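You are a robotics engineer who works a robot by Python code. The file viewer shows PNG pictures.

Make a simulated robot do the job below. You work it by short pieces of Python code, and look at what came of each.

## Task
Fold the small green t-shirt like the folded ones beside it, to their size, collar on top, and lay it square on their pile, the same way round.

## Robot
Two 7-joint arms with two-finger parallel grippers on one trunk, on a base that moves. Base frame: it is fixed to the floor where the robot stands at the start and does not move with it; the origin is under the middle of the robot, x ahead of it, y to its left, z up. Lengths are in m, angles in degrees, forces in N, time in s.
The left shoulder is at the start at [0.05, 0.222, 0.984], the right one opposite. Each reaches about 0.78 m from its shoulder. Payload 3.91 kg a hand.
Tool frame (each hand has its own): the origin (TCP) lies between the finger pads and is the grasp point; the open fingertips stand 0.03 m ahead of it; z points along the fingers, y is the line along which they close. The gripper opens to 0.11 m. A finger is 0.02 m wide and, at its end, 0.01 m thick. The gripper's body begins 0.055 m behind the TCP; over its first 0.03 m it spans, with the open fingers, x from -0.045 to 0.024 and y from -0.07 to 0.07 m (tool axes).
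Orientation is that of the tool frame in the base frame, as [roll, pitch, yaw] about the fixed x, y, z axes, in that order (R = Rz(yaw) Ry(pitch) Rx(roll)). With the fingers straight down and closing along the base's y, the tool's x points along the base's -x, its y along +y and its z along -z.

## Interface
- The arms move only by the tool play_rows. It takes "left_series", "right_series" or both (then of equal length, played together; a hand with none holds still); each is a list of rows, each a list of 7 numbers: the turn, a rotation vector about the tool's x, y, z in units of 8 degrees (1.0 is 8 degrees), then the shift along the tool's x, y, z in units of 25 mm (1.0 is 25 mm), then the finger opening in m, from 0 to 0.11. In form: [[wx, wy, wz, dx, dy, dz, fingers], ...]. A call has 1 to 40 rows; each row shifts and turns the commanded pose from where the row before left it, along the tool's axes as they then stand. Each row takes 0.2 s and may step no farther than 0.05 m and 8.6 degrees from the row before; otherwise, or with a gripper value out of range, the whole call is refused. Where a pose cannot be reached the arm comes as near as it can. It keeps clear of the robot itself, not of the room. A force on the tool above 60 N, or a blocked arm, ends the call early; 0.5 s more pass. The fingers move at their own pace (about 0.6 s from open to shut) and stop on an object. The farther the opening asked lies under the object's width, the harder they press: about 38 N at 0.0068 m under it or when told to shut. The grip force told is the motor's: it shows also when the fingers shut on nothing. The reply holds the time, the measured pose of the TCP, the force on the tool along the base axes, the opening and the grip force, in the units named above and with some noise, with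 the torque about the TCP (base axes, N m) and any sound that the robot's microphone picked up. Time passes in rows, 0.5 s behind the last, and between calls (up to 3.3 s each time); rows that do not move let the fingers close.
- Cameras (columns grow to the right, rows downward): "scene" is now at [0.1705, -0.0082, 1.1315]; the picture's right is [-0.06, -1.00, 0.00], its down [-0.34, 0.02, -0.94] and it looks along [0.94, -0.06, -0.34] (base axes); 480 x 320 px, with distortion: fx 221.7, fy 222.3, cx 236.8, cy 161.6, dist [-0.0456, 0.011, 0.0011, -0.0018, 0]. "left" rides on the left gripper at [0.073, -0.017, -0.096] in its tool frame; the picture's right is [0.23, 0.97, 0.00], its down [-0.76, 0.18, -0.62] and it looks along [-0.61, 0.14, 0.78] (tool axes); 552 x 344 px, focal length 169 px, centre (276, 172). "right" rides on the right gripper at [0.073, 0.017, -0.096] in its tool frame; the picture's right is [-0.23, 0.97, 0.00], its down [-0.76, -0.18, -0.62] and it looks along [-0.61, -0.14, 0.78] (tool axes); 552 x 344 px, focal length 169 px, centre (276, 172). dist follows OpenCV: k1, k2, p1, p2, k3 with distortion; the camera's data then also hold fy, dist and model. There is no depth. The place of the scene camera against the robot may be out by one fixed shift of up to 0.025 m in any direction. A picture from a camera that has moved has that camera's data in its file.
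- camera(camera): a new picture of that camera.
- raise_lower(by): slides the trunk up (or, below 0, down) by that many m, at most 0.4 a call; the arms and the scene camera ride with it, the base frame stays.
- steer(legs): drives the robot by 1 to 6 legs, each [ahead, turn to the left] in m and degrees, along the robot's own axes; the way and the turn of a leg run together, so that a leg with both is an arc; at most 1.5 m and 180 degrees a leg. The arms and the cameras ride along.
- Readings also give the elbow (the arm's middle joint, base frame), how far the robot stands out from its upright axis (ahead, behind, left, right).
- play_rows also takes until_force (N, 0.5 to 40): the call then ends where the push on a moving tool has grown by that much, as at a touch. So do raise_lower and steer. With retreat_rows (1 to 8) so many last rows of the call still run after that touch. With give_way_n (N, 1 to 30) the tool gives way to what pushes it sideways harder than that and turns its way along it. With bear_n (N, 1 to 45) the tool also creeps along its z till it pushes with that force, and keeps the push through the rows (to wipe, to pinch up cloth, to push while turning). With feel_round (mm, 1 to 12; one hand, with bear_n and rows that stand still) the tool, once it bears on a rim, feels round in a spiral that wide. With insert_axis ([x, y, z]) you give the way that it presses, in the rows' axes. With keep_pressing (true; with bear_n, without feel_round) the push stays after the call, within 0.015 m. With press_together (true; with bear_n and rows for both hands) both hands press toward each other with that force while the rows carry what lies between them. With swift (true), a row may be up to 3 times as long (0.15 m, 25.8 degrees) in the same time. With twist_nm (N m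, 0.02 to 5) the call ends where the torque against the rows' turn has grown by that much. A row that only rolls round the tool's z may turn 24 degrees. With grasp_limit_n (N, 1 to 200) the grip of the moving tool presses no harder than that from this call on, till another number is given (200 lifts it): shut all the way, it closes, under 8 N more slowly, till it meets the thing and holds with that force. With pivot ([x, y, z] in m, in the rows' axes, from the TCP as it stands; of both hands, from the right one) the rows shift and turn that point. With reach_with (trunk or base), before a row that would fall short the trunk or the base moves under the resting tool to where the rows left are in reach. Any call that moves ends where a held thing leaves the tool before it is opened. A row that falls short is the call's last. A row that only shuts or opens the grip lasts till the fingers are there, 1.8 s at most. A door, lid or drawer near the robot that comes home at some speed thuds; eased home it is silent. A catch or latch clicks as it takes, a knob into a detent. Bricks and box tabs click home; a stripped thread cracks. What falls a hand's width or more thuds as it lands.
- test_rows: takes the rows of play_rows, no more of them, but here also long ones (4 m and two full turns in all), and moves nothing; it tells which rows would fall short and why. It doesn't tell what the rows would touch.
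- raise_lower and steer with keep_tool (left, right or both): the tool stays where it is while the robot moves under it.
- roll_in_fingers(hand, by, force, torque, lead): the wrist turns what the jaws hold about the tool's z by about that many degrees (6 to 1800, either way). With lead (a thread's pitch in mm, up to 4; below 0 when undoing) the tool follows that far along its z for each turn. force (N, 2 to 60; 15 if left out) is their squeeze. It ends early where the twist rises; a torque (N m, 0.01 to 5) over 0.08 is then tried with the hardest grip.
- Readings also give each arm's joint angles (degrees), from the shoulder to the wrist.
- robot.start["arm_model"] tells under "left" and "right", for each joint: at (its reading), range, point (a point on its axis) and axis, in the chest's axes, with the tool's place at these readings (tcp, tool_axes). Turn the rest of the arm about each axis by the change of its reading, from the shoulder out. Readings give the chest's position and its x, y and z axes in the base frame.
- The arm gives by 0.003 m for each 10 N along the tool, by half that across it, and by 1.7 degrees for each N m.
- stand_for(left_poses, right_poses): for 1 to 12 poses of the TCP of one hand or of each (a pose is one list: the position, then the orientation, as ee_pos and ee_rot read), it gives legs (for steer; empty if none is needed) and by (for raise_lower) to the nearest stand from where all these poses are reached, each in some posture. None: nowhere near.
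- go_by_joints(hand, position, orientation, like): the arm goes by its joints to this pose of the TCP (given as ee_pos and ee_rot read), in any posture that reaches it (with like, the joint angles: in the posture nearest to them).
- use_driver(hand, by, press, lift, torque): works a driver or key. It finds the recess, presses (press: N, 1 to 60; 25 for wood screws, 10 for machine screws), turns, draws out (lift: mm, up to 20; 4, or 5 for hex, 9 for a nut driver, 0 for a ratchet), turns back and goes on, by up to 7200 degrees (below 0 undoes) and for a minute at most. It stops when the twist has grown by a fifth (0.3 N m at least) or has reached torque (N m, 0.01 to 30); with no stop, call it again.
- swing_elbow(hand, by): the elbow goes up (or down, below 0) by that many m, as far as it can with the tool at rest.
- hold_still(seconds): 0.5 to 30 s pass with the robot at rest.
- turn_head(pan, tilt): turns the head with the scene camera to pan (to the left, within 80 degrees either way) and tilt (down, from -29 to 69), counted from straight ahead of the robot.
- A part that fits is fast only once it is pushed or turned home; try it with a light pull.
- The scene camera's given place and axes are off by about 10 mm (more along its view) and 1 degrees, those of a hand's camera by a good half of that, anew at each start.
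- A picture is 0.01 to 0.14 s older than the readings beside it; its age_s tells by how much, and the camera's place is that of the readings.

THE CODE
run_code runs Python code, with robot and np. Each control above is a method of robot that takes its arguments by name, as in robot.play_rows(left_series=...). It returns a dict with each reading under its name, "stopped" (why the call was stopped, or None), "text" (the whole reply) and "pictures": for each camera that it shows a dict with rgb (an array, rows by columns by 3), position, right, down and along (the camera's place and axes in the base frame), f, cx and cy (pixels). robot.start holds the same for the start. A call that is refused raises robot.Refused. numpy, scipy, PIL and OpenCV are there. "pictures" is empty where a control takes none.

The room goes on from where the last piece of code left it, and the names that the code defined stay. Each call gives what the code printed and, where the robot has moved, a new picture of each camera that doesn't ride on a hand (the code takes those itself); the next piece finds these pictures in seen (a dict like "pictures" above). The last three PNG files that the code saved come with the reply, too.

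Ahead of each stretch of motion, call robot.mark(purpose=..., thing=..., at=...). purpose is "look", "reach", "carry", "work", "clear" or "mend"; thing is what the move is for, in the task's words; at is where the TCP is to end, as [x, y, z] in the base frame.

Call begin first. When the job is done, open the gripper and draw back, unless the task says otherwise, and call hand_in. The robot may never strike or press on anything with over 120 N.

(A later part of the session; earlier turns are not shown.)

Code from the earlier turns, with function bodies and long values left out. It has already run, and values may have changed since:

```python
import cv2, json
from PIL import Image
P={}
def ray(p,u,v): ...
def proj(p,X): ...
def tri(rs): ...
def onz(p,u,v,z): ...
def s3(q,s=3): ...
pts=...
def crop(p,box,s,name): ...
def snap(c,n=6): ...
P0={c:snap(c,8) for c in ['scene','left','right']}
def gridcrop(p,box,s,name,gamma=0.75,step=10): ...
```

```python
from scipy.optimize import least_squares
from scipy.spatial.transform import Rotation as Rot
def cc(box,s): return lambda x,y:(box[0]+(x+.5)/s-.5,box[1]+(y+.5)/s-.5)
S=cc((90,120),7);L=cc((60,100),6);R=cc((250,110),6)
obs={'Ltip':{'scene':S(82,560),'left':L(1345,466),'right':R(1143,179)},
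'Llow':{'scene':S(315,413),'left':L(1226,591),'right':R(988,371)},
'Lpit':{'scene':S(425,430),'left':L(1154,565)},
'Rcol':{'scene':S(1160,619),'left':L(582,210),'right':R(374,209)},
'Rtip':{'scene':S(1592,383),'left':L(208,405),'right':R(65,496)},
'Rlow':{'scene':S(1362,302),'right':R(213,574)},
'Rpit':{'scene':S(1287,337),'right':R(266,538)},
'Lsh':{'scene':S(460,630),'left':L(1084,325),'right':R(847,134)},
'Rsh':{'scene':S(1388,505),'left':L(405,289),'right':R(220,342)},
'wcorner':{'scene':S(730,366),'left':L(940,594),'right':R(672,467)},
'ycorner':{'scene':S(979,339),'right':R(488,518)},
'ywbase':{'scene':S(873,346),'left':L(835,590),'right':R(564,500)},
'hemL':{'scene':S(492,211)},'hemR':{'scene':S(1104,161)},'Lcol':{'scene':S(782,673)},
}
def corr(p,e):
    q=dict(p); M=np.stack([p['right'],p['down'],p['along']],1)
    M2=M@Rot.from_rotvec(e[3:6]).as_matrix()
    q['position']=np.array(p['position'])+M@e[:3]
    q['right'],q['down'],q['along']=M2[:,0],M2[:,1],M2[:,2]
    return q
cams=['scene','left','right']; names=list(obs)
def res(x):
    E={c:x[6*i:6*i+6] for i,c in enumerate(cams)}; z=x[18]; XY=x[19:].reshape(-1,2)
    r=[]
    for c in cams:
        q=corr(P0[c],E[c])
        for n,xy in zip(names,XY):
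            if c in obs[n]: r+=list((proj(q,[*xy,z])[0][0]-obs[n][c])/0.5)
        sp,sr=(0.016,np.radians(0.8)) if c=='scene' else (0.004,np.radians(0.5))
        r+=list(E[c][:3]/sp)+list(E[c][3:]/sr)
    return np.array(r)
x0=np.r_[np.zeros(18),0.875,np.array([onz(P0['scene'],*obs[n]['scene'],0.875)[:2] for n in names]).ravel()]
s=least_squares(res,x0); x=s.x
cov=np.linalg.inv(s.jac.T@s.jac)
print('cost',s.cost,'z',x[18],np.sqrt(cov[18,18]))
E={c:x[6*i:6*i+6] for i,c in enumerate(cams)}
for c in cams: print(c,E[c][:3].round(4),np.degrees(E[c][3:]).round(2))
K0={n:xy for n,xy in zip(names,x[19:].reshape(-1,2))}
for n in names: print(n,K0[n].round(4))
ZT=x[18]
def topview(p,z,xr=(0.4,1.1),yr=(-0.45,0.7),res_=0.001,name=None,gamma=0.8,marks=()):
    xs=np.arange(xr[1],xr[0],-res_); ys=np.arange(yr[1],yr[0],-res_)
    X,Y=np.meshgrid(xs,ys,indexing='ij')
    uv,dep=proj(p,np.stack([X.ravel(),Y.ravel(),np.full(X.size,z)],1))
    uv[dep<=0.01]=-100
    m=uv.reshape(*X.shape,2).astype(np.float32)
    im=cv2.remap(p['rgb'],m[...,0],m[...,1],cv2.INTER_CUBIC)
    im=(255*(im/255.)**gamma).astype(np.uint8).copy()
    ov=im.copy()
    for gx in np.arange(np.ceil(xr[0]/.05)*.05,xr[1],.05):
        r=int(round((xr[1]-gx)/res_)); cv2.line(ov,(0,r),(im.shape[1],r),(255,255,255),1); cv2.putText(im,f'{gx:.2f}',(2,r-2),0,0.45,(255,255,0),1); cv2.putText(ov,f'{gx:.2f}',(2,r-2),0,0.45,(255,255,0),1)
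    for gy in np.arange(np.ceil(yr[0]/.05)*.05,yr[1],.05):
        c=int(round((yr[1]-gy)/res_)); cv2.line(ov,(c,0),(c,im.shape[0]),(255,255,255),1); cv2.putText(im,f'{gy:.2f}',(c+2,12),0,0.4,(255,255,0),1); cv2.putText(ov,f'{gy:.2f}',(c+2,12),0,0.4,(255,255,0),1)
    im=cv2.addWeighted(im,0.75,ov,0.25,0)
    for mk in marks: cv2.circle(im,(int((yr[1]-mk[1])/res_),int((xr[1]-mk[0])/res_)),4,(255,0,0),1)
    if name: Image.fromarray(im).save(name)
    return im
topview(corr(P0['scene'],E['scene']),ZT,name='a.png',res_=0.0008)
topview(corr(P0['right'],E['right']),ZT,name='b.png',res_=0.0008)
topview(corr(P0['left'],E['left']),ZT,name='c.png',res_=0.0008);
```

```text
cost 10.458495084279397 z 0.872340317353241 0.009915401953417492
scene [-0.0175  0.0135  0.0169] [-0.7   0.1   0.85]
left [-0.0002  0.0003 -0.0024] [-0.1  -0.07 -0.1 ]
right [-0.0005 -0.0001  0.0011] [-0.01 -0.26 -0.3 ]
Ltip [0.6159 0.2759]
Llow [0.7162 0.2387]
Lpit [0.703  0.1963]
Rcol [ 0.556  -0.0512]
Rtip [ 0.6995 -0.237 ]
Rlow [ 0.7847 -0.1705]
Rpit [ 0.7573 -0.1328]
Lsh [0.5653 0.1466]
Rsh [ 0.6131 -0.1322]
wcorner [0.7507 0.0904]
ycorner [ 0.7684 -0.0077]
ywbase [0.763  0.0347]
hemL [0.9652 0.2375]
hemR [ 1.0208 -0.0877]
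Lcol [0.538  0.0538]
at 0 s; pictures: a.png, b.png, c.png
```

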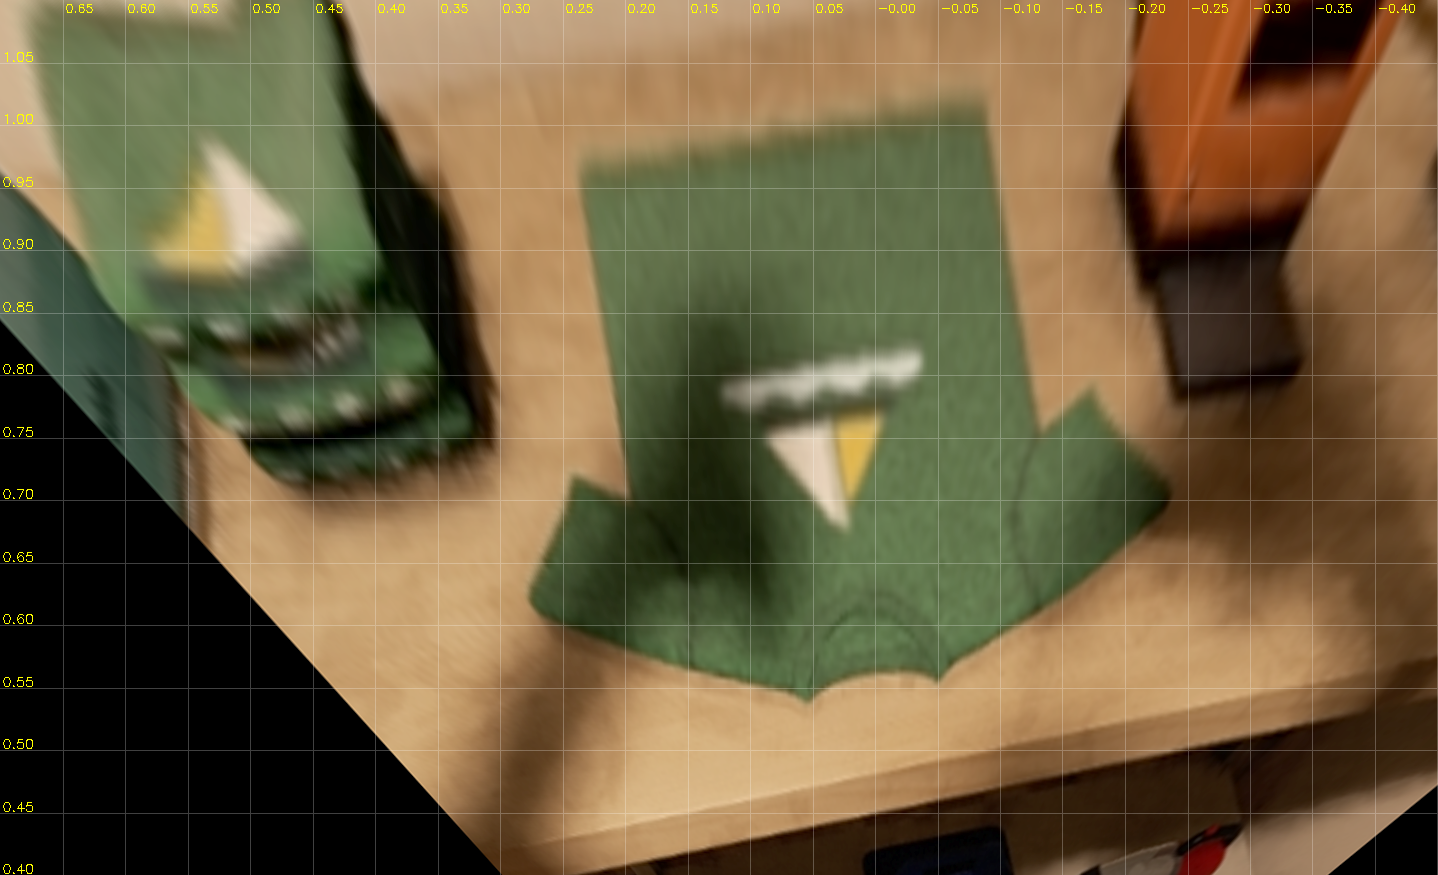

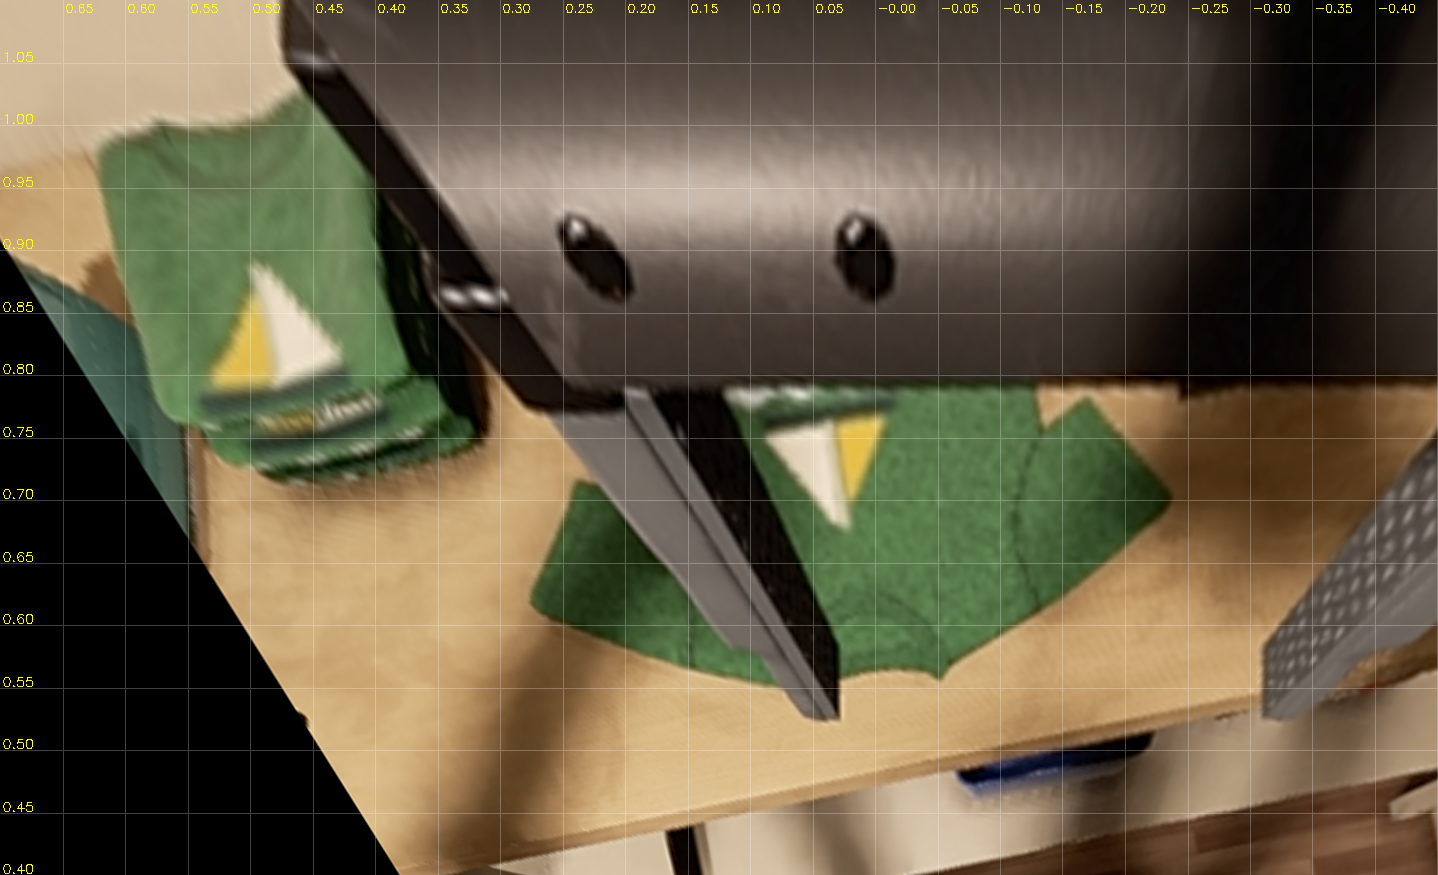

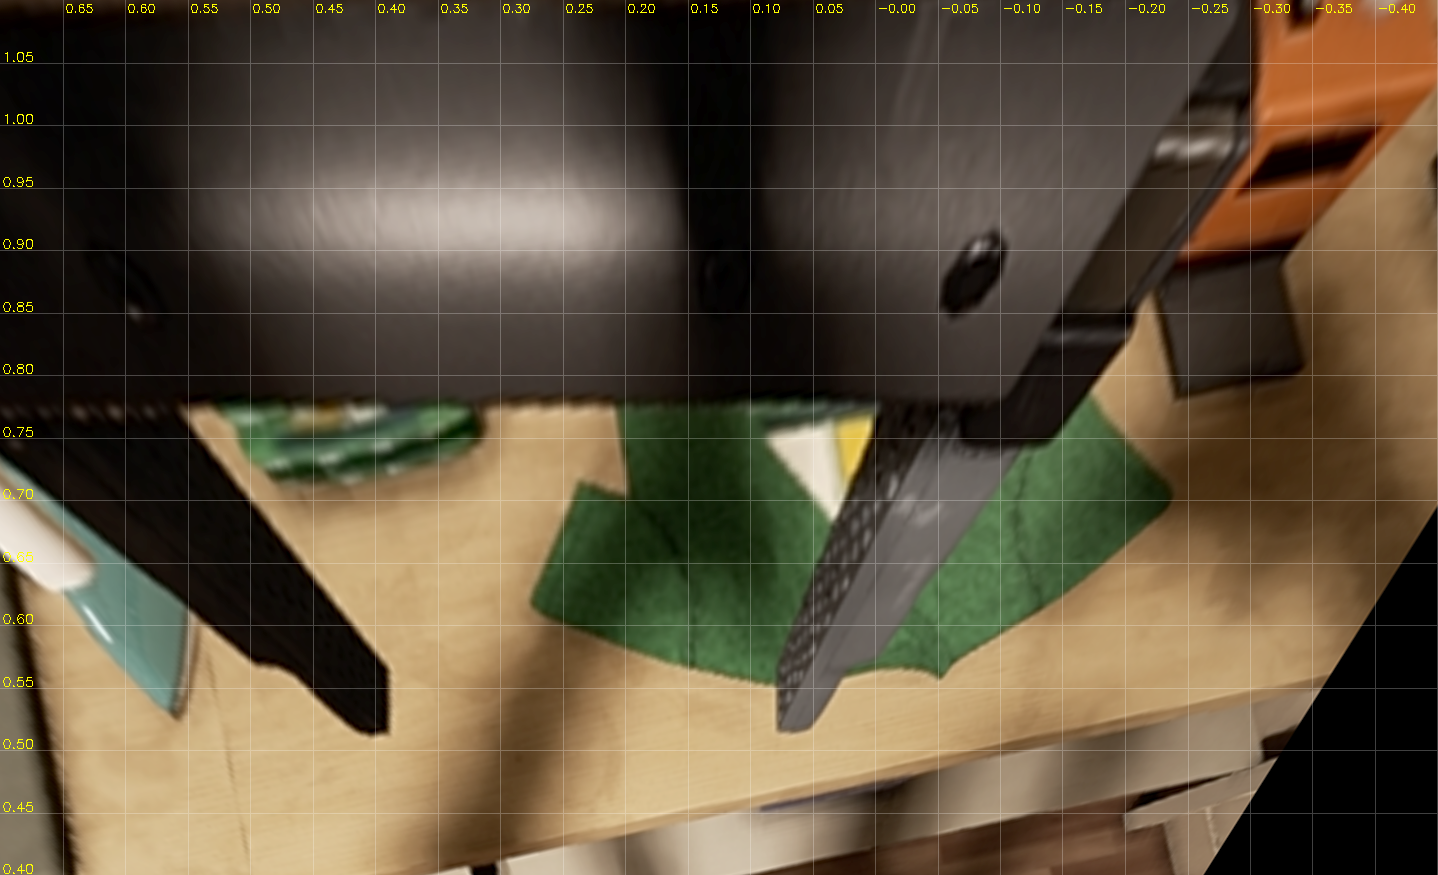

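```python
C0={c:corr(P0[c],E[c]) for c in cams}
topview(C0['left'],0.0,xr=(-0.1,1.2),yr=(-1.0,1.0),res_=0.0015,name='a.png',gamma=0.6)
topview(C0['right'],0.0,xr=(-0.1,1.2),yr=(-1.0,1.0),res_=0.0015,name='b.png',gamma=0.6)
ims=[]
for z in (0.925,0.935,0.945):
    ims.append(np.hstack([topview(C0[c],z,xr=(0.65,1.0),yr=(0.25,0.6),res_=0.0008) for c in('scene','right')]))
Image.fromarray(np.vstack(ims)).save('c.png')
print('leg foot',tri([ray(C0['left'],*s3((962,197))),ray(C0['right'],*s3((1130,75)))]))
print('shelf corner',tri([ray(C0['left'],*s3((975,249))),ray(C0['right'],*s3((1205,116)))]))
print('leg foot R',tri([ray(C0['left'],*s3((168,174))),ray(C0['right'],*s3((503,408)))]))
```

```text
leg foot (array([ 0.39195948,  0.50065669, -0.0737191 ]), [0.001, 0.001])
shelf corner (array([0.44434468, 0.47023235, 0.26626058]), [0.0063, 0.0063])
leg foot R (array([ 0.73195411, -1.13165785, -0.02290329]), [0.0051, 0.0051])
at 0 s; pictures: a.png, b.png, c.png
```

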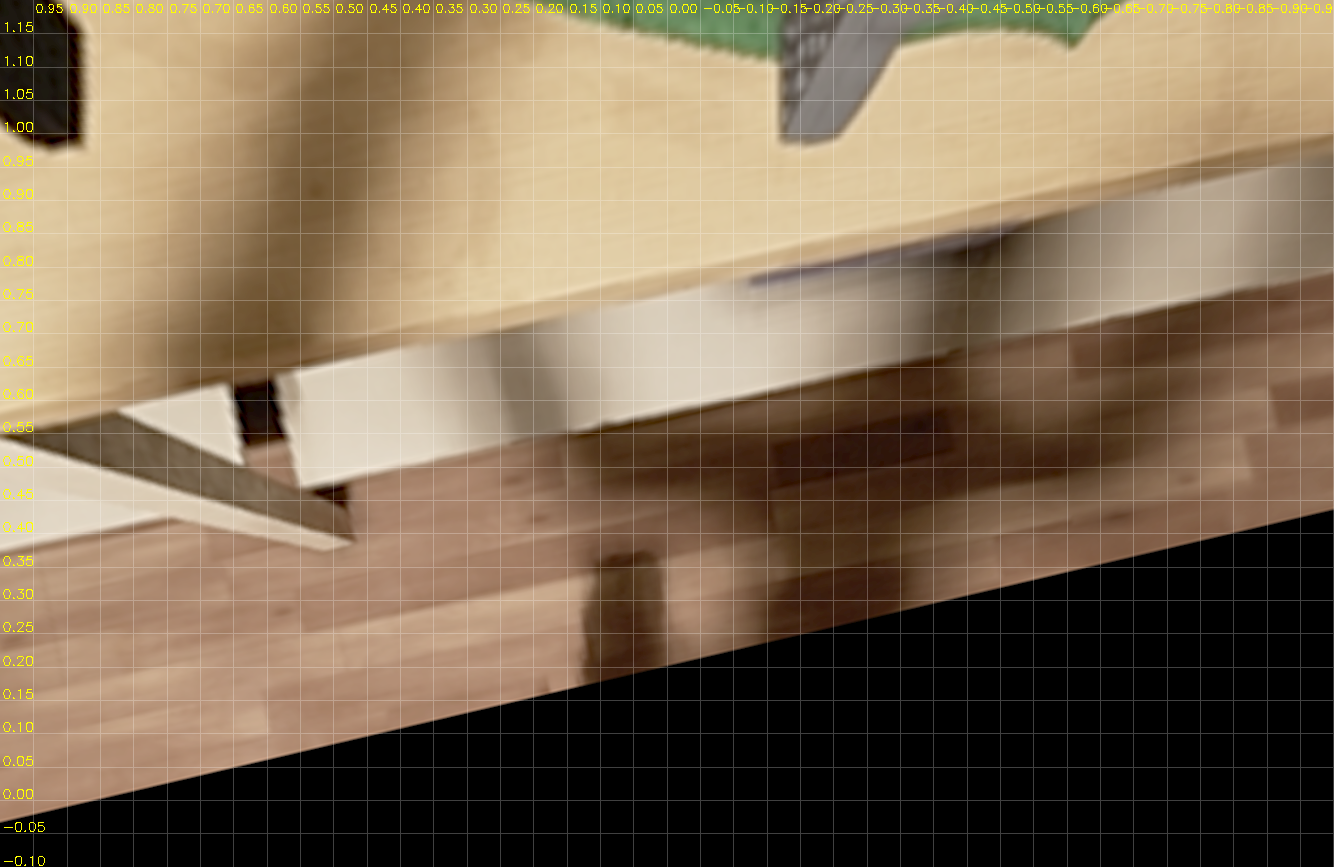

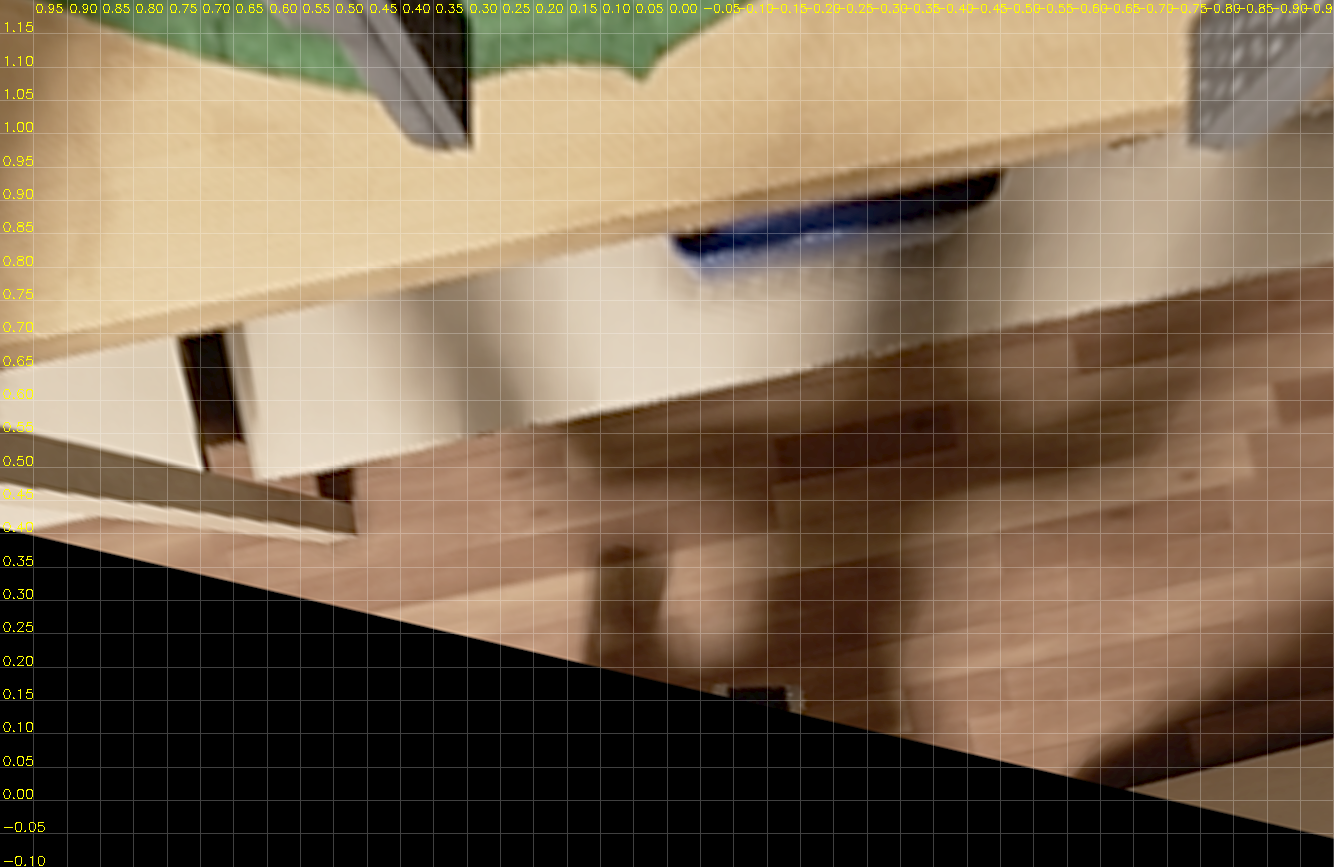

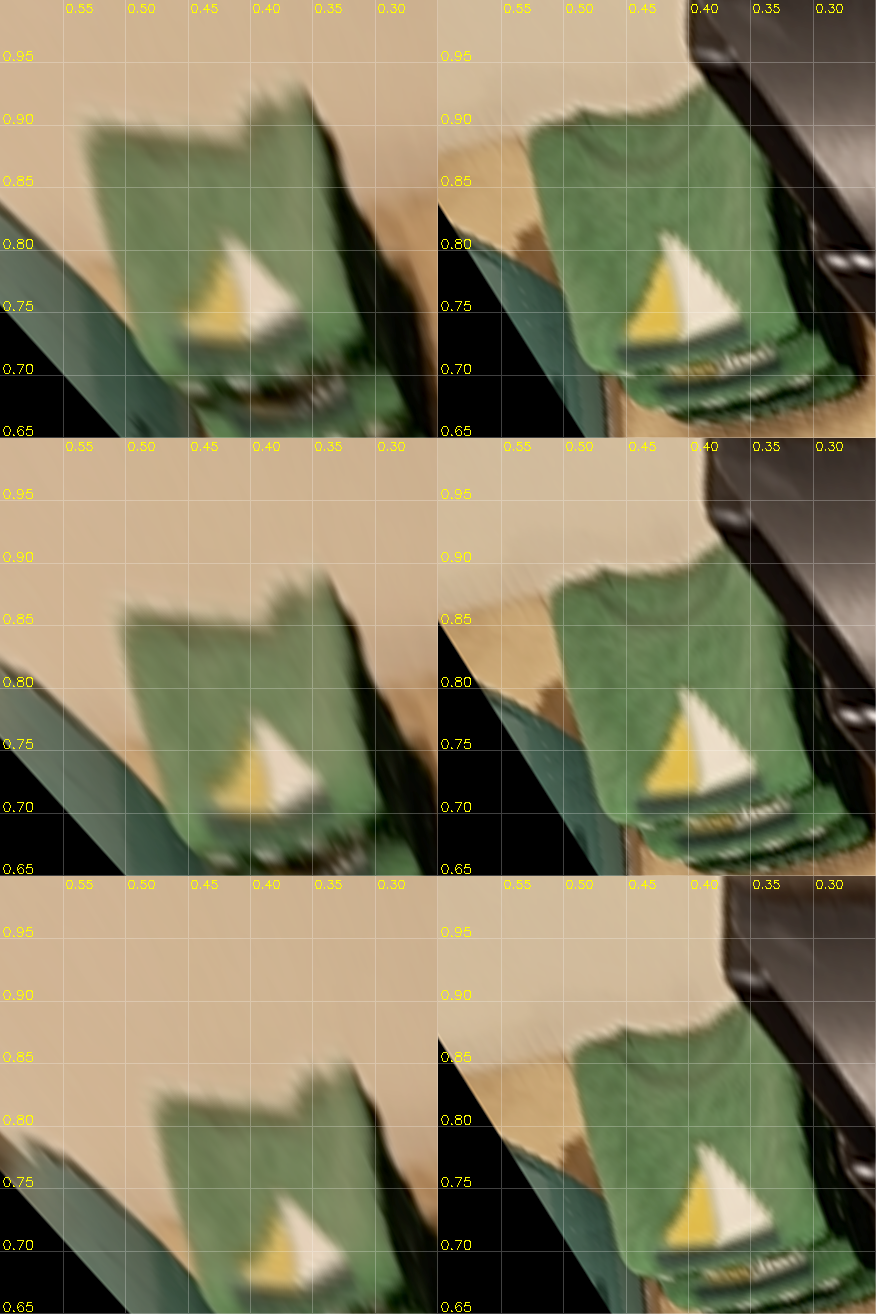

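```python
TH=np.radians(9.6); O=np.array([0.547,0.0013])
U=np.array([np.cos(TH),np.sin(TH),0]);V=np.array([-np.sin(TH),np.cos(TH),0]);Z=np.array([0,0,1.])
def W(u,v,z): return np.array([*O,0])+u*U+v*V+z*Z
def uv(X): X=np.array([X[0]-O[0],X[1]-O[1],0]); return np.array([X@U,X@V])
for n in names: print(n,uv(K0[n]).round(3))
R_down=Rot.from_euler('xyz',[180,0,180],degrees=True).as_matrix()
def ori(yaw=0,tilt=0,lean=0,th=None):
    # yaw: about the tool's axis; tilt: fingers toward +u; lean: fingers toward +v
    th=TH if th is None else th
    return (Rot.from_euler('z',th)*Rot.from_euler('x',lean,degrees=True)*Rot.from_euler('y',-tilt,degrees=True)*Rot.from_euler('z',yaw,degrees=True)).as_matrix()@R_down
def eul(Rm): return list(Rot.from_matrix(Rm).as_euler('xyz',degrees=True))
def pose_tip(tip,Rm): return [float(a) for a in list(tip-0.03*Rm[:,2])+eul(Rm)]
print(ori(0,30).round(2),ori(0,0,30).round(2))
for t in (0,15,30,40):
  for u in (0.35,0.42,0.48):
    r=robot.stand_for(left_poses=[pose_tip(W(u,0.155,ZT),ori(0,t))])
    print(t,u,{k:v for k,v in r.items() if k in('legs','by')} if r else r)
print(r['text'] if r else None)
r=robot.stand_for(right_poses=[pose_tip(W(0.42,0.155,ZT),ori(0,30)),pose_tip(W(0.42,-0.155,ZT),ori(0,30))],left_poses=[pose_tip(W(0.13,0.235,ZT),ori(0,0)),pose_tip(W(0.13,-0.235,ZT),ori(0,0))]);print(r)
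```

```text
Ltip [0.114 0.259]
Llow [0.206 0.206]
Lpit [0.186 0.166]
Rcol [ 0.    -0.053]
Rtip [ 0.111 -0.26 ]
Rlow [ 0.206 -0.209]
Rpit [ 0.185 -0.167]
Lsh [0.042 0.14 ]
Rsh [ 0.043 -0.143]
wcorner [0.216 0.054]
ycorner [ 0.217 -0.046]
ywbase [ 0.219 -0.003]
hemL [0.452 0.163]
hemR [ 0.452 -0.167]
Lcol [-0.     0.053]
[[-0.85 -0.17  0.49]
 [-0.14  0.99  0.08]
 [-0.5   0.   -0.87]] [[-0.99 -0.14 -0.08]
 [-0.17  0.85  0.49]
 [ 0.    0.5  -0.87]]
0 0.35 {'legs': [[0.0, -18.4], [0.2372, 0.0], [0.0, -41.6]], 'by': 0.1}
0 0.42 {'legs': [[0.0, -18.4], [0.2372, 0.0], [0.0, -41.6]], 'by': 0.1}
0 0.48 {'legs': None, 'by': None}
15 0.35 {'legs': [[0.0, -18.4], [0.2372, 0.0], [0.0, -11.6]], 'by': 0.0}
15 0.42 {'legs': [[0.0, -18.4], [0.2372, 0.0], [0.0, -41.6]], 'by': 0.1}
15 0.48 {'legs': [[0.0, -18.4], [0.2372, 0.0], [0.0, -41.6]], 'by': 0.1}
30 0.35 {'legs': [[0.0, -18.4], [0.2372, 0.0], [0.0, 3.4]], 'by': 0.0}
30 0.42 {'legs': [[0.0, -18.4], [0.2372, 0.0], [0.0, -11.6]], 'by': 0.0}
30 0.48 {'legs': [[0.0, -18.4], [0.2372, 0.0], [0.0, -41.6]], 'by': 0.1}
40 0.35 {'legs': [[0.0, -18.4], [0.2372, 0.0], [0.0, 18.4]], 'by': 0.0}
40 0.42 {'legs': [[0.0, -18.4], [0.2372, 0.0], [0.0, 3.4]], 'by': 0.0}
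40 0.48 {'legs': [[0.0, -18.4], [0.2372, 0.0], [0.0, -41.6]], 'by': 0.0}
legs: [[0.0, -18.4], [0.2372, 0.0], [0.0, -41.6]]
by: 0.0
{'stopped': None, 'text': 'legs: None\nby: None', 'legs': None, 'by': None, 'pictures': {}}
at 0 s; pictures: scene
```

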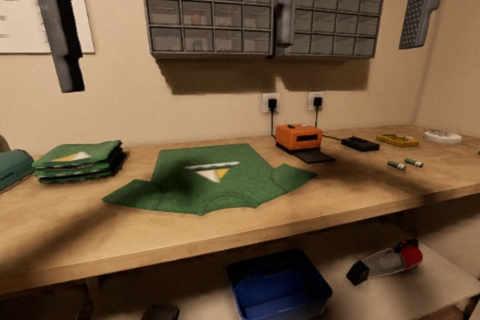

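```python
robot.mark(purpose='look',thing='room between the base and the bench',at=[0.39,0.20,1.143])
r=robot.turn_head(pan=0,tilt=66); print(r['text'])
P1=snap('scene',6); print({k:v for k,v in P1.items() if k!='rgb'})
gridcrop(P1,(0,0,480,320),3,'a.png',gamma=0.55,step=20)
C1=corr(P1,E['scene'])
topview(C1,0.0,xr=(-0.3,0.9),yr=(-0.9,0.9),res_=0.0015,name='b.png',gamma=0.5);
```

```text
clock: 1.5
left_ee_pos: [0.3897, 0.2006, 1.1429]
left_ee_rot: [-180.0, 0.0, -180.0]
left_contact_force: [0.0, 0.0, 0.0]
left_torque: [-0.01, 0.0, 0.0]
left_finger_gap: 0.1102
left_gripper_force: 0.0
left_joint angles: [160.5, 25.8, -133.9, 75.6, 146.9, -105.9, 32.8]
left_elbow: [0.155, 0.339, 1.238]
right_ee_pos: [0.3884, -0.1096, 1.178]
right_ee_rot: [179.9, 0.0, -180.0]
right_contact_force: [0.0, -0.1, 0.0]
right_torque: [0.01, -0.01, 0.01]
right_finger_gap: 0.1102
right_gripper_force: 0.0
right_joint angles: [160.3, 8.8, -135.9, 61.5, -20.8, 108.5, -145.8]
right_elbow: [0.163, -0.254, 1.258]
trunk travel left (down, up): [-0.226, 0.256]
robot x, y, heading: [-0.0055, -0.0003, -0.1]
stands out: [0.44, 0.29, 0.41, 0.33]
chest position: [0.0, -0.0, 0.9843]
chest axes: [[1.0, 0.0, 0.0], [0.0, 1.0, 0.0], [0.0, 0.0, 1.0]]
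head pan, tilt: [0.1, 65.9]
{'position': array([0.1159, 0.    , 1.0442]), 'right': array([ 0.0011, -1.    ,  0.    ]), 'down': array([-0.9129, -0.001 , -0.4083]), 'along': array([ 4.083e-01,  5.000e-04, -9.129e-01]), 'f': 221.7, 'cx': 236.8, 'cy': 161.6, 'fy': 222.3, 'dist': array([-0.0456,  0.011 ,  0.0011, -0.0018,  0.    ]), 'model': 'radial', 'age_s': 0.052}
at 2 s; pictures: scene, a.png, b.png
```

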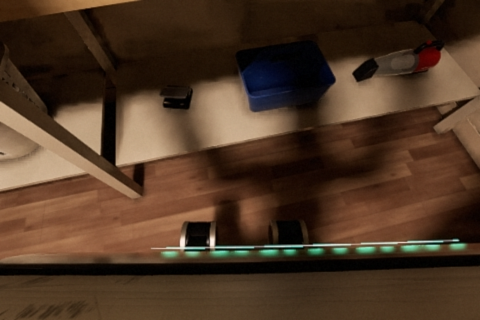

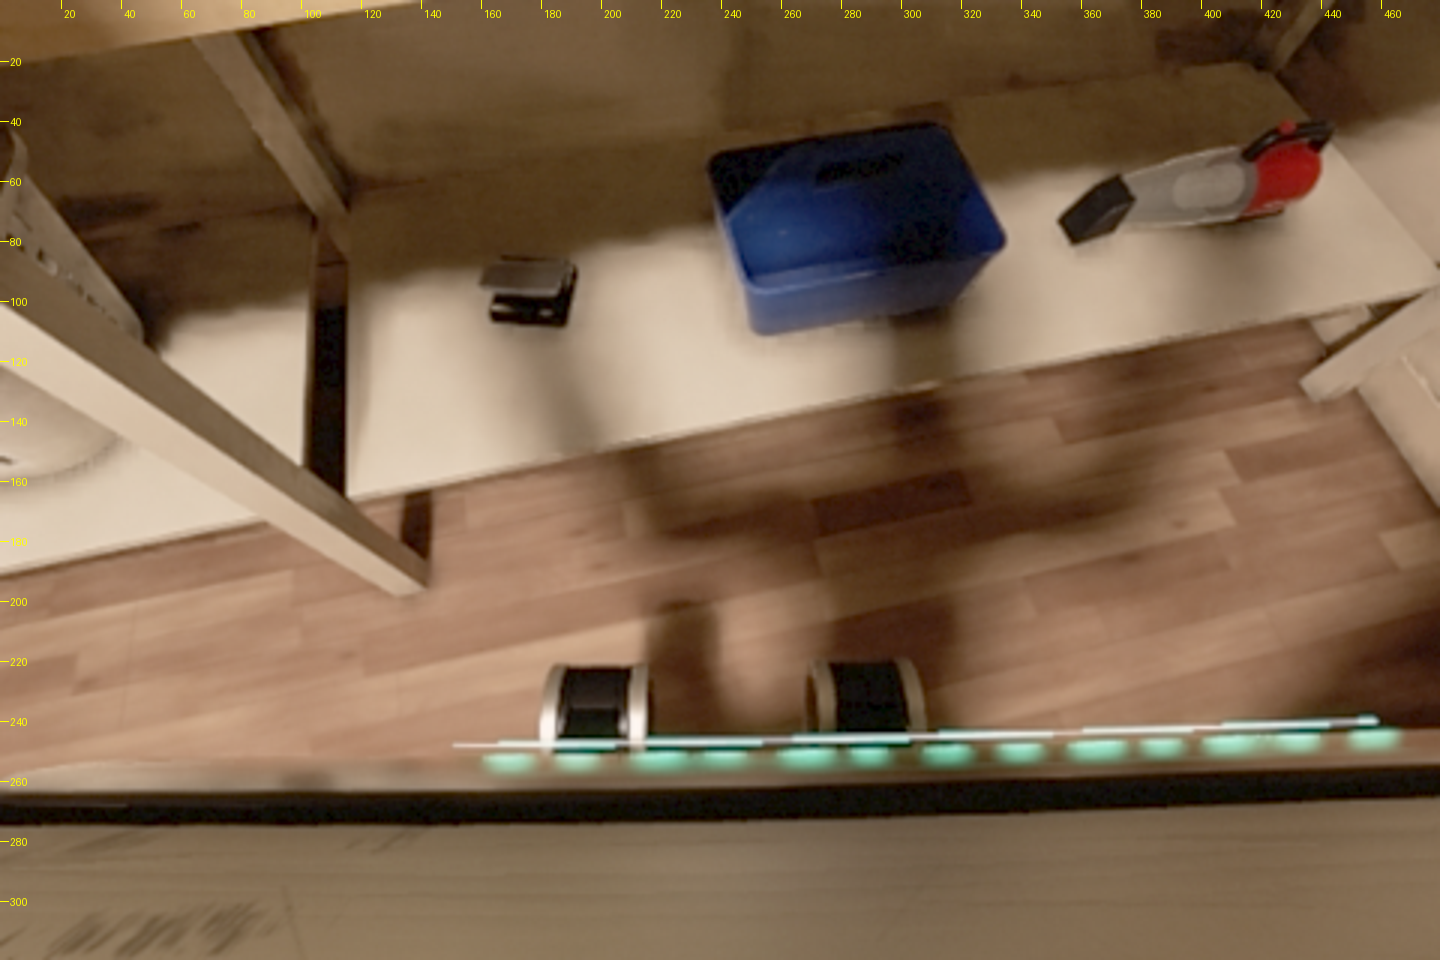

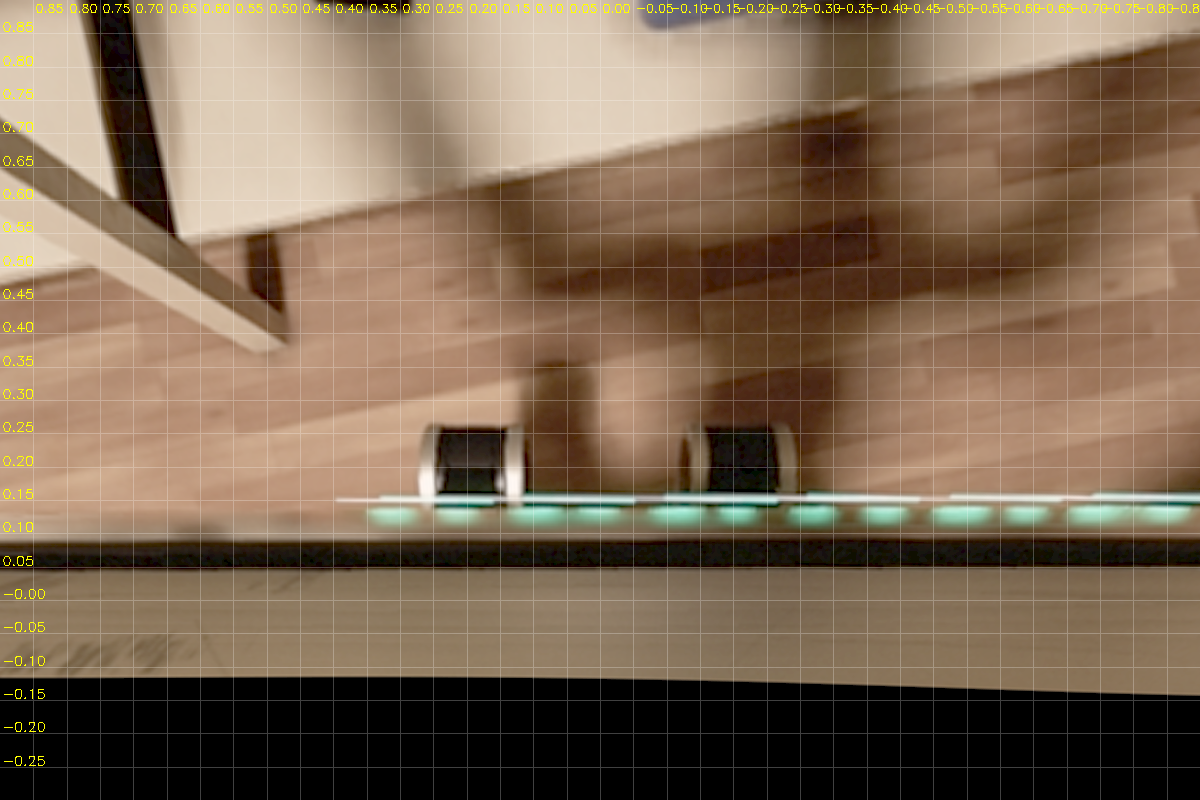

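```python
AM=robot.start['arm_model']
def Rof(e): return Rot.from_euler('xyz',e,degrees=True).as_matrix()
last=r
def cur(h,r=None):
    r=r or last
    return np.array(r[h+'_ee_pos'],float),Rof(r[h+'_ee_rot'])
def row(p0,R0,p1,R1,g):
    w=Rot.from_matrix(R0.T@R1).as_rotvec(degrees=True)/8; d=R0.T@(p1-p0)/0.025
    return [float(a) for a in (*w,*d,g)]
def rows_of(start,poses):
    p,Rm=start; out=[]
    for p1,R1,g in poses:
        out.append(row(p,Rm,p1,R1,g)); p,Rm=p1,R1
    return out
def slerp(R0,R1,t): return R0@Rot.from_rotvec(t*Rot.from_matrix(R0.T@R1).as_rotvec()).as_matrix()
def line(a,b,n,g):
    return [(a[0]+(b[0]-a[0])*t,slerp(a[1],b[1],t),g) for t in np.arange(1,n+1)/n]
# probe: fingers pointing down/back toward waist
a=cur('left')
Rb=ori(0,0,0,th=0)
for z in (0.66,):
    ps=line(a,(np.array([0.35,0.05,z]),Rb),4,0.0)+line((np.array([0.35,0.05,z]),Rb),(np.array([0.05,0.05,z]),Rb),15,0.0)
    t=robot.test_rows(left_series=rows_of(a,ps)); print(t)
```

```text
{'stopped': None, 'text': "left hand would fall short: row 12, 13, 14, 15, 16, 17, 18, 19 (row 12: the arm would meet the robot's body; short by 0.013 m and 0.0 degrees; no clear posture reaches the last pose from here; it does with the base -0.2 m ahead and 0.0 to the left; with reach_with the robot looks for a place from which the rows are in reach)", 'left hand would fall short': "row 12, 13, 14, 15, 16, 17, 18, 19 (row 12: the arm would meet the robot's body; short by 0.013 m and 0.0 degrees; no clear posture reaches the last pose from here; it does with the base -0.2 m ahead and 0.0 to the left; with reach_with the robot looks for a place from which the rows are in reach)", 'pictures': {}}
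at 2 s; pictures: scene
```

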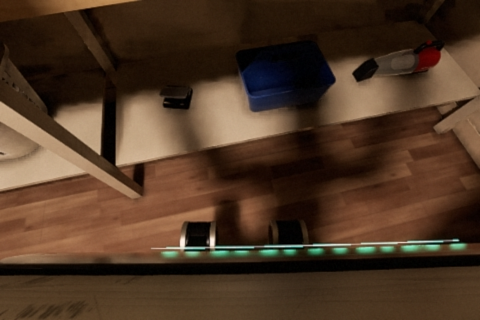

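```python
import re
for z in (0.60,0.68):
  for ang in (0,20,35,50,70,90):
    d=np.array([np.cos(np.radians(ang)),np.sin(np.radians(ang)),0])
    Rb=ori(ang,0,0,th=0)
    p1=d*0.36+Z*z; p2=d*0.12+Z*z
    ps=line(a,(p1,Rb),4,0.0)+line((p1,Rb),(p2,Rb),24,0.0)
    t=robot.test_rows(left_series=rows_of(a,ps))['text']
    m=re.search(r'\(row (\d+): ([^;]*); short by ([\d.]+)',t)
    print(z,ang,(round(0.36-(int(m[1])-4)*0.01+float(m[3]),3),m[1],m[2]) if m else t)
```

```text
0.6 0 (0.202, '21', "the arm would meet the robot's body")
0.6 20 (0.204, '20', "the arm would meet the robot's body")
0.6 35 (0.248, '16', "the arm would meet the robot's body")
0.6 50 (0.242, '17', "the arm would meet the robot's body")
0.6 70 (0.515, '3', 'joint 4 at its end (1 is at the shoulder)')
0.6 90 (0.436, '2', 'joint 4 at its end (1 is at the shoulder)')
0.68 0 (0.202, '21', "the arm would meet the robot's body")
0.68 20 (0.204, '20', "the arm would meet the robot's body")
0.68 35 (0.276, '13', 'joint 4 at its end (1 is at the shoulder)')
0.68 50 (0.463, '4', 'joint 4 at its end (1 is at the shoulder)')
0.68 70 (0.477, '3', 'joint 4 at its end (1 is at the shoulder)')
0.68 90 (0.409, '2', 'joint 4 at its end (1 is at the shoulder)')
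at 2 s; pictures: scene
```

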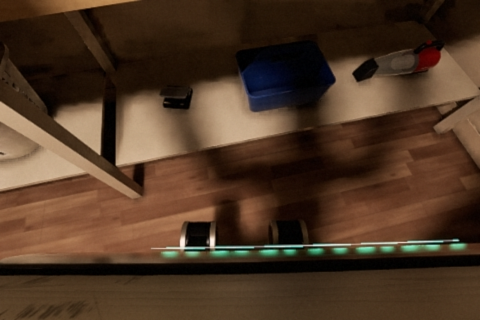

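```python
def tcp(tip,Rm): return tip-0.03*Rm[:,2]
def emu(bu,bv,turn,dz):
    b=W(bu,bv,dz); Rz=Rot.from_euler('z',TH+np.radians(turn)).as_matrix()
    return lambda ps:[(Rz.T@(p-b),Rz.T@Rm,g) for p,Rm,g in ps]
def foldpath(u,vg,vf,side,tilt,leanend,n=10,z0=None,zend=0.015,extra=0.0):
    z0=ZT if z0 is None else z0
    rad=vg-vf; out=[]
    for t in np.arange(0,n+1)/n:
        a_=np.pi*t
        Rm=ori(0,tilt,side*leanend*t)
        out.append((tcp(W(u,side*(vf+rad*np.cos(a_)),z0+(rad*0.9+extra)*np.sin(a_)+zend*t),Rm),Rm,0.0))
    return out
def test2(Lp,Rp,n=6):
    al,ar=cur('left'),cur('right')
    lp=line(al,Lp[0][:2],n,0.04)+Lp; rp=line(ar,Rp[0][:2],n,0.04)+Rp
    return robot.test_rows(left_series=rows_of(al,lp),right_series=rows_of(ar,rp))['text']
for bv,turn in ((0.04,20),(0.04,28)):
  for tn in (0,15):
    T=emu(-0.276,bv,turn,0.18)
    print('L',bv,turn,tn,test2(T(foldpath(0.125,0.203,0.085,1,tn,30)),T(foldpath(0.42,0.14,0.085,1,30,30))))
for bv,turn in ((0.04,-30),(0.04,-38)):
  for tn in (0,15):
    T=emu(-0.276,bv,turn,0.18)
    print('R',bv,turn,tn,test2(T(foldpath(0.42,0.14,0.085,-1,30,30)),T(foldpath(0.125,0.203,0.085,-1,tn,30))))
# cabinets, iron
for nm,q in (('cabBL',(455,165)),('cabBR',(1125,168)),('cab back L',(470,178)),('sock',(813,308))):
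    o,d=ray(C0['scene'],*s3(q))
    print(nm,[ (np.r_[uv(o+d*t),(o+d*t)[2]]).round(3).tolist() for t in (0.7,0.8,0.9,1.0)])
for q in ((400,442),(800,408),(1230,374)):
    print('wall',uv(onz(C0['scene'],*s3(q),ZT)).round(3))
for q in ((0,825),(700,694),(1400,553)):
    print('edge',uv(onz(C0['scene'],*s3(q),ZT)).round(3))
```

```text
L 0.04 20 0 left hand would fall short: row 14, 15, 16, 17 (row 14: joint 2 at its end (1 is at the shoulder); short by 0.031 m and 3.0 degrees; no clear posture reaches the last pose from here; with reach_with the robot looks for a place from which the rows are in reach)
L 0.04 20 15 left hand would fall short: row 14, 15, 16, 17 (row 14: joint 2 at its end (1 is at the shoulder); short by 0.009 m and 1.0 degrees; no clear posture reaches the last pose from here; it does with the tool turned by [-26.0, 14.0, -7.0] degrees about the base axes; with reach_with the robot looks for a place from which the rows are in reach)
L 0.04 28 0 left hand would fall short: row 13, 14, 15, 16, 17 (row 13: joint 2 at its end (1 is at the shoulder); short by 0.036 m and 3.0 degrees; no clear posture reaches the last pose from here; with reach_with the robot looks for a place from which the rows are in reach)
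L 0.04 28 15 left hand would fall short: row 13, 14, 15, 16, 17 (row 13: joint 2 at its end (1 is at the shoulder); short by 0.01 m and 1.0 degrees; no clear posture reaches the last pose from here; with reach_with the robot looks for a place from which the rows are in reach)
R 0.04 -30 0 right hand would fall short: row 14, 15, 16, 17 (row 14: joint 2 at its end (1 is at the shoulder); short by 0.019 m and 2.0 degrees; no clear posture reaches the last pose from here; it does with the tool turned by [28.0, -5.0, 11.0] degrees about the base axes; with reach_with the robot looks for a place from which the rows are in reach)
R 0.04 -30 15 right hand would fall short: row 15, 16, 17 (row 15: joint 2 at its end (1 is at the shoulder); short by 0.023 m and 2.0 degrees; no clear posture reaches the last pose from here; it does with the tool turned by [23.0, 18.0, 7.0] degrees about the base axes; with reach_with the robot looks for a place from which the rows are in reach)
R 0.04 -38 0 right hand would fall short: row 13, 14, 15, 16, 17 (row 13: joint 2 at its end (1 is at the shoulder); short by 0.031 m and 2.0 degrees; no clear posture reaches the last pose from here; with reach_with the robot looks for a place from which the rows are in reach)
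R 0.04 -38 15 right hand would fall short: row 14, 15, 16, 17 (row 14: joint 2 at its end (1 is at the shoulder); short by 0.029 m and 2.0 degrees; no clear posture reaches the last pose from here; it does with the tool turned by [26.0, 0.0, 15.0] degrees about the base axes; with reach_with the robot looks for a place from which the rows are in reach)
cabBL [[0.336, 0.138, 1.177], [0.435, 0.148, 1.186], [0.534, 0.159, 1.195], [0.633, 0.169, 1.204]]
cabBR [[0.147, -0.414, 1.165], [0.219, -0.483, 1.172], [0.292, -0.552, 1.18], [0.364, -0.62, 1.187]]
cab back L [[0.338, 0.127, 1.166], [0.437, 0.135, 1.173], [0.536, 0.144, 1.181], [0.636, 0.152, 1.188]]
sock [[0.288, -0.193, 1.042], [0.38, -0.23, 1.032], [0.472, -0.267, 1.021], [0.565, -0.304, 1.011]]
wall [0.518 0.267]
wall [ 0.535 -0.278]
wall [ 0.565 -1.129]
edge [-0.072  0.332]
edge [-0.058  0.005]
edge [-0.038 -0.581]
at 2 s; pictures: scene
```

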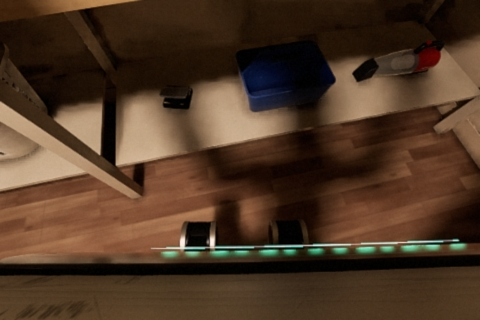

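```python
def short(t):
    ms=re.findall(r'(left|right) hand would fall short: row ([\d, ]+) \(row \d+: ([^;]*); short by ([\d.]+) m and ([\d.]+)',t)
    return ms if ms else t[:80]
for dz in (0.18,):
 for bv,turn in ((0.04,15),(0.04,22),(0.08,15),(0.0,25)):
  for tn,ln in ((15,0),(15,15),(30,0),(30,15),(30,25)):
    T=emu(-0.276,bv,turn,dz)
    print('L',bv,turn,tn,ln,short(test2(T(foldpath(0.125,0.203,0.085,1,tn,ln)),T(foldpath(0.42,0.14,0.085,1,30,30)))))
for bv,turn in ((0.04,-30),(0.0,-25),(0.08,-38)):
  for tn,ln in ((15,0),(15,15),(30,0),(30,15),(30,25)):
    T=emu(-0.276,bv,turn,0.18)
    print('R',bv,turn,tn,ln,short(test2(T(foldpath(0.42,0.14,0.085,-1,30,30)),T(foldpath(0.125,0.203,0.085,-1,tn,ln)))))
```

```text
L 0.04 15 15 0 every row is in reach
L 0.04 15 15 15 [('left', '17', 'joint 2 at its end (1 is at the shoulder)', '0.026', '1.0')]
L 0.04 15 30 0 every row is in reach
L 0.04 15 30 15 every row is in reach
L 0.04 15 30 25 [('left', '16, 17', 'joint 2 at its end (1 is at the shoulder)', '0.02', '1.0')]
L 0.04 22 15 0 every row is in reach
L 0.04 22 15 15 [('left', '15, 16, 17', 'joint 2 at its end (1 is at the shoulder)', '0.018', '1.0')]
L 0.04 22 30 0 every row is in reach
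L 0.04 22 30 15 [('left', '16, 17', 'joint 2 at its end (1 is at the shoulder)', '0.032', '1.0')]
L 0.04 22 30 25 [('left', '15, 16, 17', 'joint 2 at its end (1 is at the shoulder)', '0.027', '2.0')]
L 0.08 15 15 0 every row is in reach
L 0.08 15 15 15 [('left', '15, 16, 17', 'joint 2 at its end (1 is at the shoulder)', '0.018', '1.0')]
L 0.08 15 30 0 every row is in reach
L 0.08 15 30 15 [('left', '15, 16, 17', 'joint 2 at its end (1 is at the shoulder)', '0.006', '0.0')]
L 0.08 15 30 25 [('left', '15, 16, 17', 'joint 2 at its end (1 is at the shoulder)', '0.033', '2.0')]
L 0.0 25 15 0 every row is in reach
L 0.0 25 15 15 [('left', '16, 17', 'joint 2 at its end (1 is at the shoulder)', '0.021', '1.0')]
L 0.0 25 30 0 every row is in reach
L 0.0 25 30 15 [('left', '17', 'joint 2 at its end (1 is at the shoulder)', '0.007', '0.0')]
L 0.0 25 30 25 [('left', '16, 17', 'joint 2 at its end (1 is at the shoulder)', '0.032', '2.0')]
R 0.04 -30 15 0 every row is in reach
R 0.04 -30 15 15 [('right', '16, 17', 'joint 2 at its end (1 is at the shoulder)', '0.003', '0.0')]
R 0.04 -30 30 0 every row is in reach
R 0.04 -30 30 15 every row is in reach
R 0.04 -30 30 25 [('right', '16, 17', 'joint 2 at its end (1 is at the shoulder)', '0.008', '1.0')]
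R 0.0 -25 15 0 every row is in reach
R 0.0 -25 15 15 [('right', '16, 17', 'joint 2 at its end (1 is at the shoulder)', '0.021', '1.0')]
R 0.0 -25 30 0 every row is in reach
R 0.0 -25 30 15 [('right', '17', 'joint 2 at its end (1 is at the shoulder)', '0.007', '0.0')]
R 0.0 -25 30 25 [('right', '16, 17', 'joint 2 at its end (1 is at the shoulder)', '0.032', '2.0')]
R 0.08 -38 15 0 every row is in reach
R 0.08 -38 15 15 [('right', '16, 17', 'joint 2 at its end (1 is at the shoulder)', '0.014', '1.0')]
R 0.08 -38 30 0 every row is in reach
R 0.08 -38 30 15 every row is in reach
R 0.08 -38 30 25 [('right', '16, 17', 'joint 2 at its end (1 is at the shoulder)', '0.006', '0.0')]
at 2 s; pictures: scene
```

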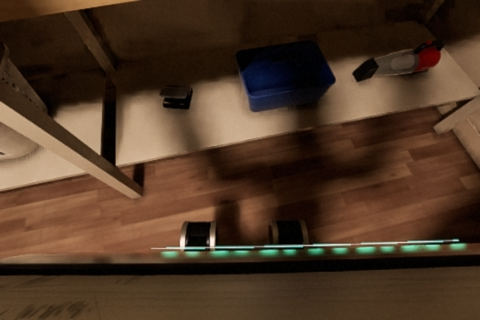

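```python
robot.mark(purpose='reach',thing='small green t-shirt',at=[0.39,0.20,1.143])
last=robot.raise_lower(by=0.18,keep_tool='both'); print(last['text'])
print(W(-0.272,0.03,0))
```

```text
clock: 4.8
left_ee_pos: [0.3896, 0.2005, 1.1418]
left_ee_rot: [-180.0, 0.0, -180.0]
left_contact_force: [-0.4, -0.4, -0.5]
left_torque: [0.06, -0.06, 0.07]
left_finger_gap: 0.1102
left_gripper_force: 0.1
left_joint angles: [154.8, 34.8, -141.6, 107.2, 136.6, -76.6, 42.4]
left_elbow: [0.171, 0.382, 1.384]
right_ee_pos: [0.3884, -0.1099, 1.1769]
right_ee_rot: [179.9, 0.0, 179.9]
right_contact_force: [-0.5, 0.2, 0.2]
right_torque: [-0.1, -0.02, -0.1]
right_finger_gap: 0.1102
right_gripper_force: 0.0
right_joint angles: [158.2, 15.8, -141.0, 99.1, -26.5, 74.4, -138.2]
right_elbow: [0.172, -0.291, 1.427]
trunk travel left (down, up): [-0.406, 0.076]
robot x, y, heading: [-0.0055, -0.0003, -0.1]
stands out: [0.44, 0.29, 0.46, 0.36]
chest position: [0.0, -0.0, 1.1635]
chest axes: [[1.0, 0.0, 0.0], [0.0, 1.0, 0.0], [0.0, 0.0, 1.0]]
head pan, tilt: [0.1, 65.9]
[ 0.27380602 -0.01448122  0.        ]
at 5 s; pictures: scene
```

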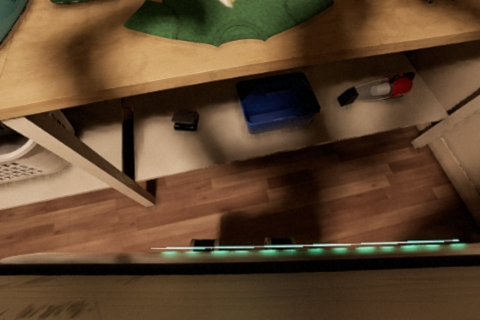

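```python
def arcs(x0,legs):
    x,y,h=x0; h=np.radians(h)
    for s_,a_ in legs:
        a_=np.radians(a_); c=s_*np.sinc(a_/2/np.pi)
        x+=c*np.cos(h+a_/2); y+=c*np.sin(h+a_/2); h+=a_
    return np.array([x,y,np.degrees(h)])
x0=last['robot x, y, heading']; goal=np.array([0.272,-0.0145,28.6])
sol=least_squares(lambda q:(arcs(x0,[(q[0],q[1]),(q[0],q[2])])-goal)*[100,100,1],[0.14,-10,40]).x
print(sol)
robot.mark(purpose='reach',thing='small green t-shirt',at=[0.52,0.35,1.142])
last=robot.steer(legs=[[float(sol[0]),float(sol[1])],[float(sol[0]),float(sol[2])]]); print(last['text'])
last=robot.turn_head(pan=-5,tilt=42)
P2={c:snap(c,6) for c in cams}
C2={c:corr(P2[c],E[c]) for c in cams}
gridcrop(P2['scene'],(0,0,480,320),3,'a.png',step=20)
topview(C2['scene'],ZT,name='b.png',res_=0.0008,marks=K0.values())
Image.fromarray(np.vstack([P2['left']['rgb'],P2['right']['rgb']])).resize((1104,1376),Image.BICUBIC).save('c.png')
```

```text
[  0.14249341 -19.82781873  48.52781873]
clock: 12.1
left_ee_pos: [0.5763, 0.2557, 1.143]
left_ee_rot: [180.0, 0.0, -167.0]
left_contact_force: [-1.5, 1.5, -1.1]
left_torque: [-0.29, -0.14, -0.03]
left_finger_gap: 0.1102
left_gripper_force: 0.1
left_joint angles: [154.8, 34.8, -141.4, 107.0, 136.6, -76.9, 42.4]
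left_elbow: [0.322, 0.383, 1.384]
right_ee_pos: [0.6448, -0.0469, 1.1779]
right_ee_rot: [179.9, 0.0, -167.0]
right_contact_force: [-0.9, -0.4, 0.1]
right_torque: [0.01, -0.16, -0.04]
right_finger_gap: 0.1102
right_gripper_force: 0.0
right_joint angles: [158.2, 15.9, -140.8, 99.0, -26.6, 74.6, -138.1]
right_elbow: [0.475, -0.273, 1.427]
trunk travel left (down, up): [-0.405, 0.077]
robot x, y, heading: [0.2406, -0.0256, 13.2]
stands out: [0.44, 0.29, 0.46, 0.36]
chest position: [0.2417, -0.0276, 1.1634]
chest axes: [[0.9742, 0.2256, 0.0], [-0.2256, 0.9742, 0.0], [0.0, 0.0, 1.0]]
head pan, tilt: [0.1, 65.9]
stops so far: 1
stopped in leg 2: the robot was blocked (the scanner: something stands in the base's way); the commanded pose is now the measured one
at 13 s; pictures: scene, a.png, b.png, c.png
```

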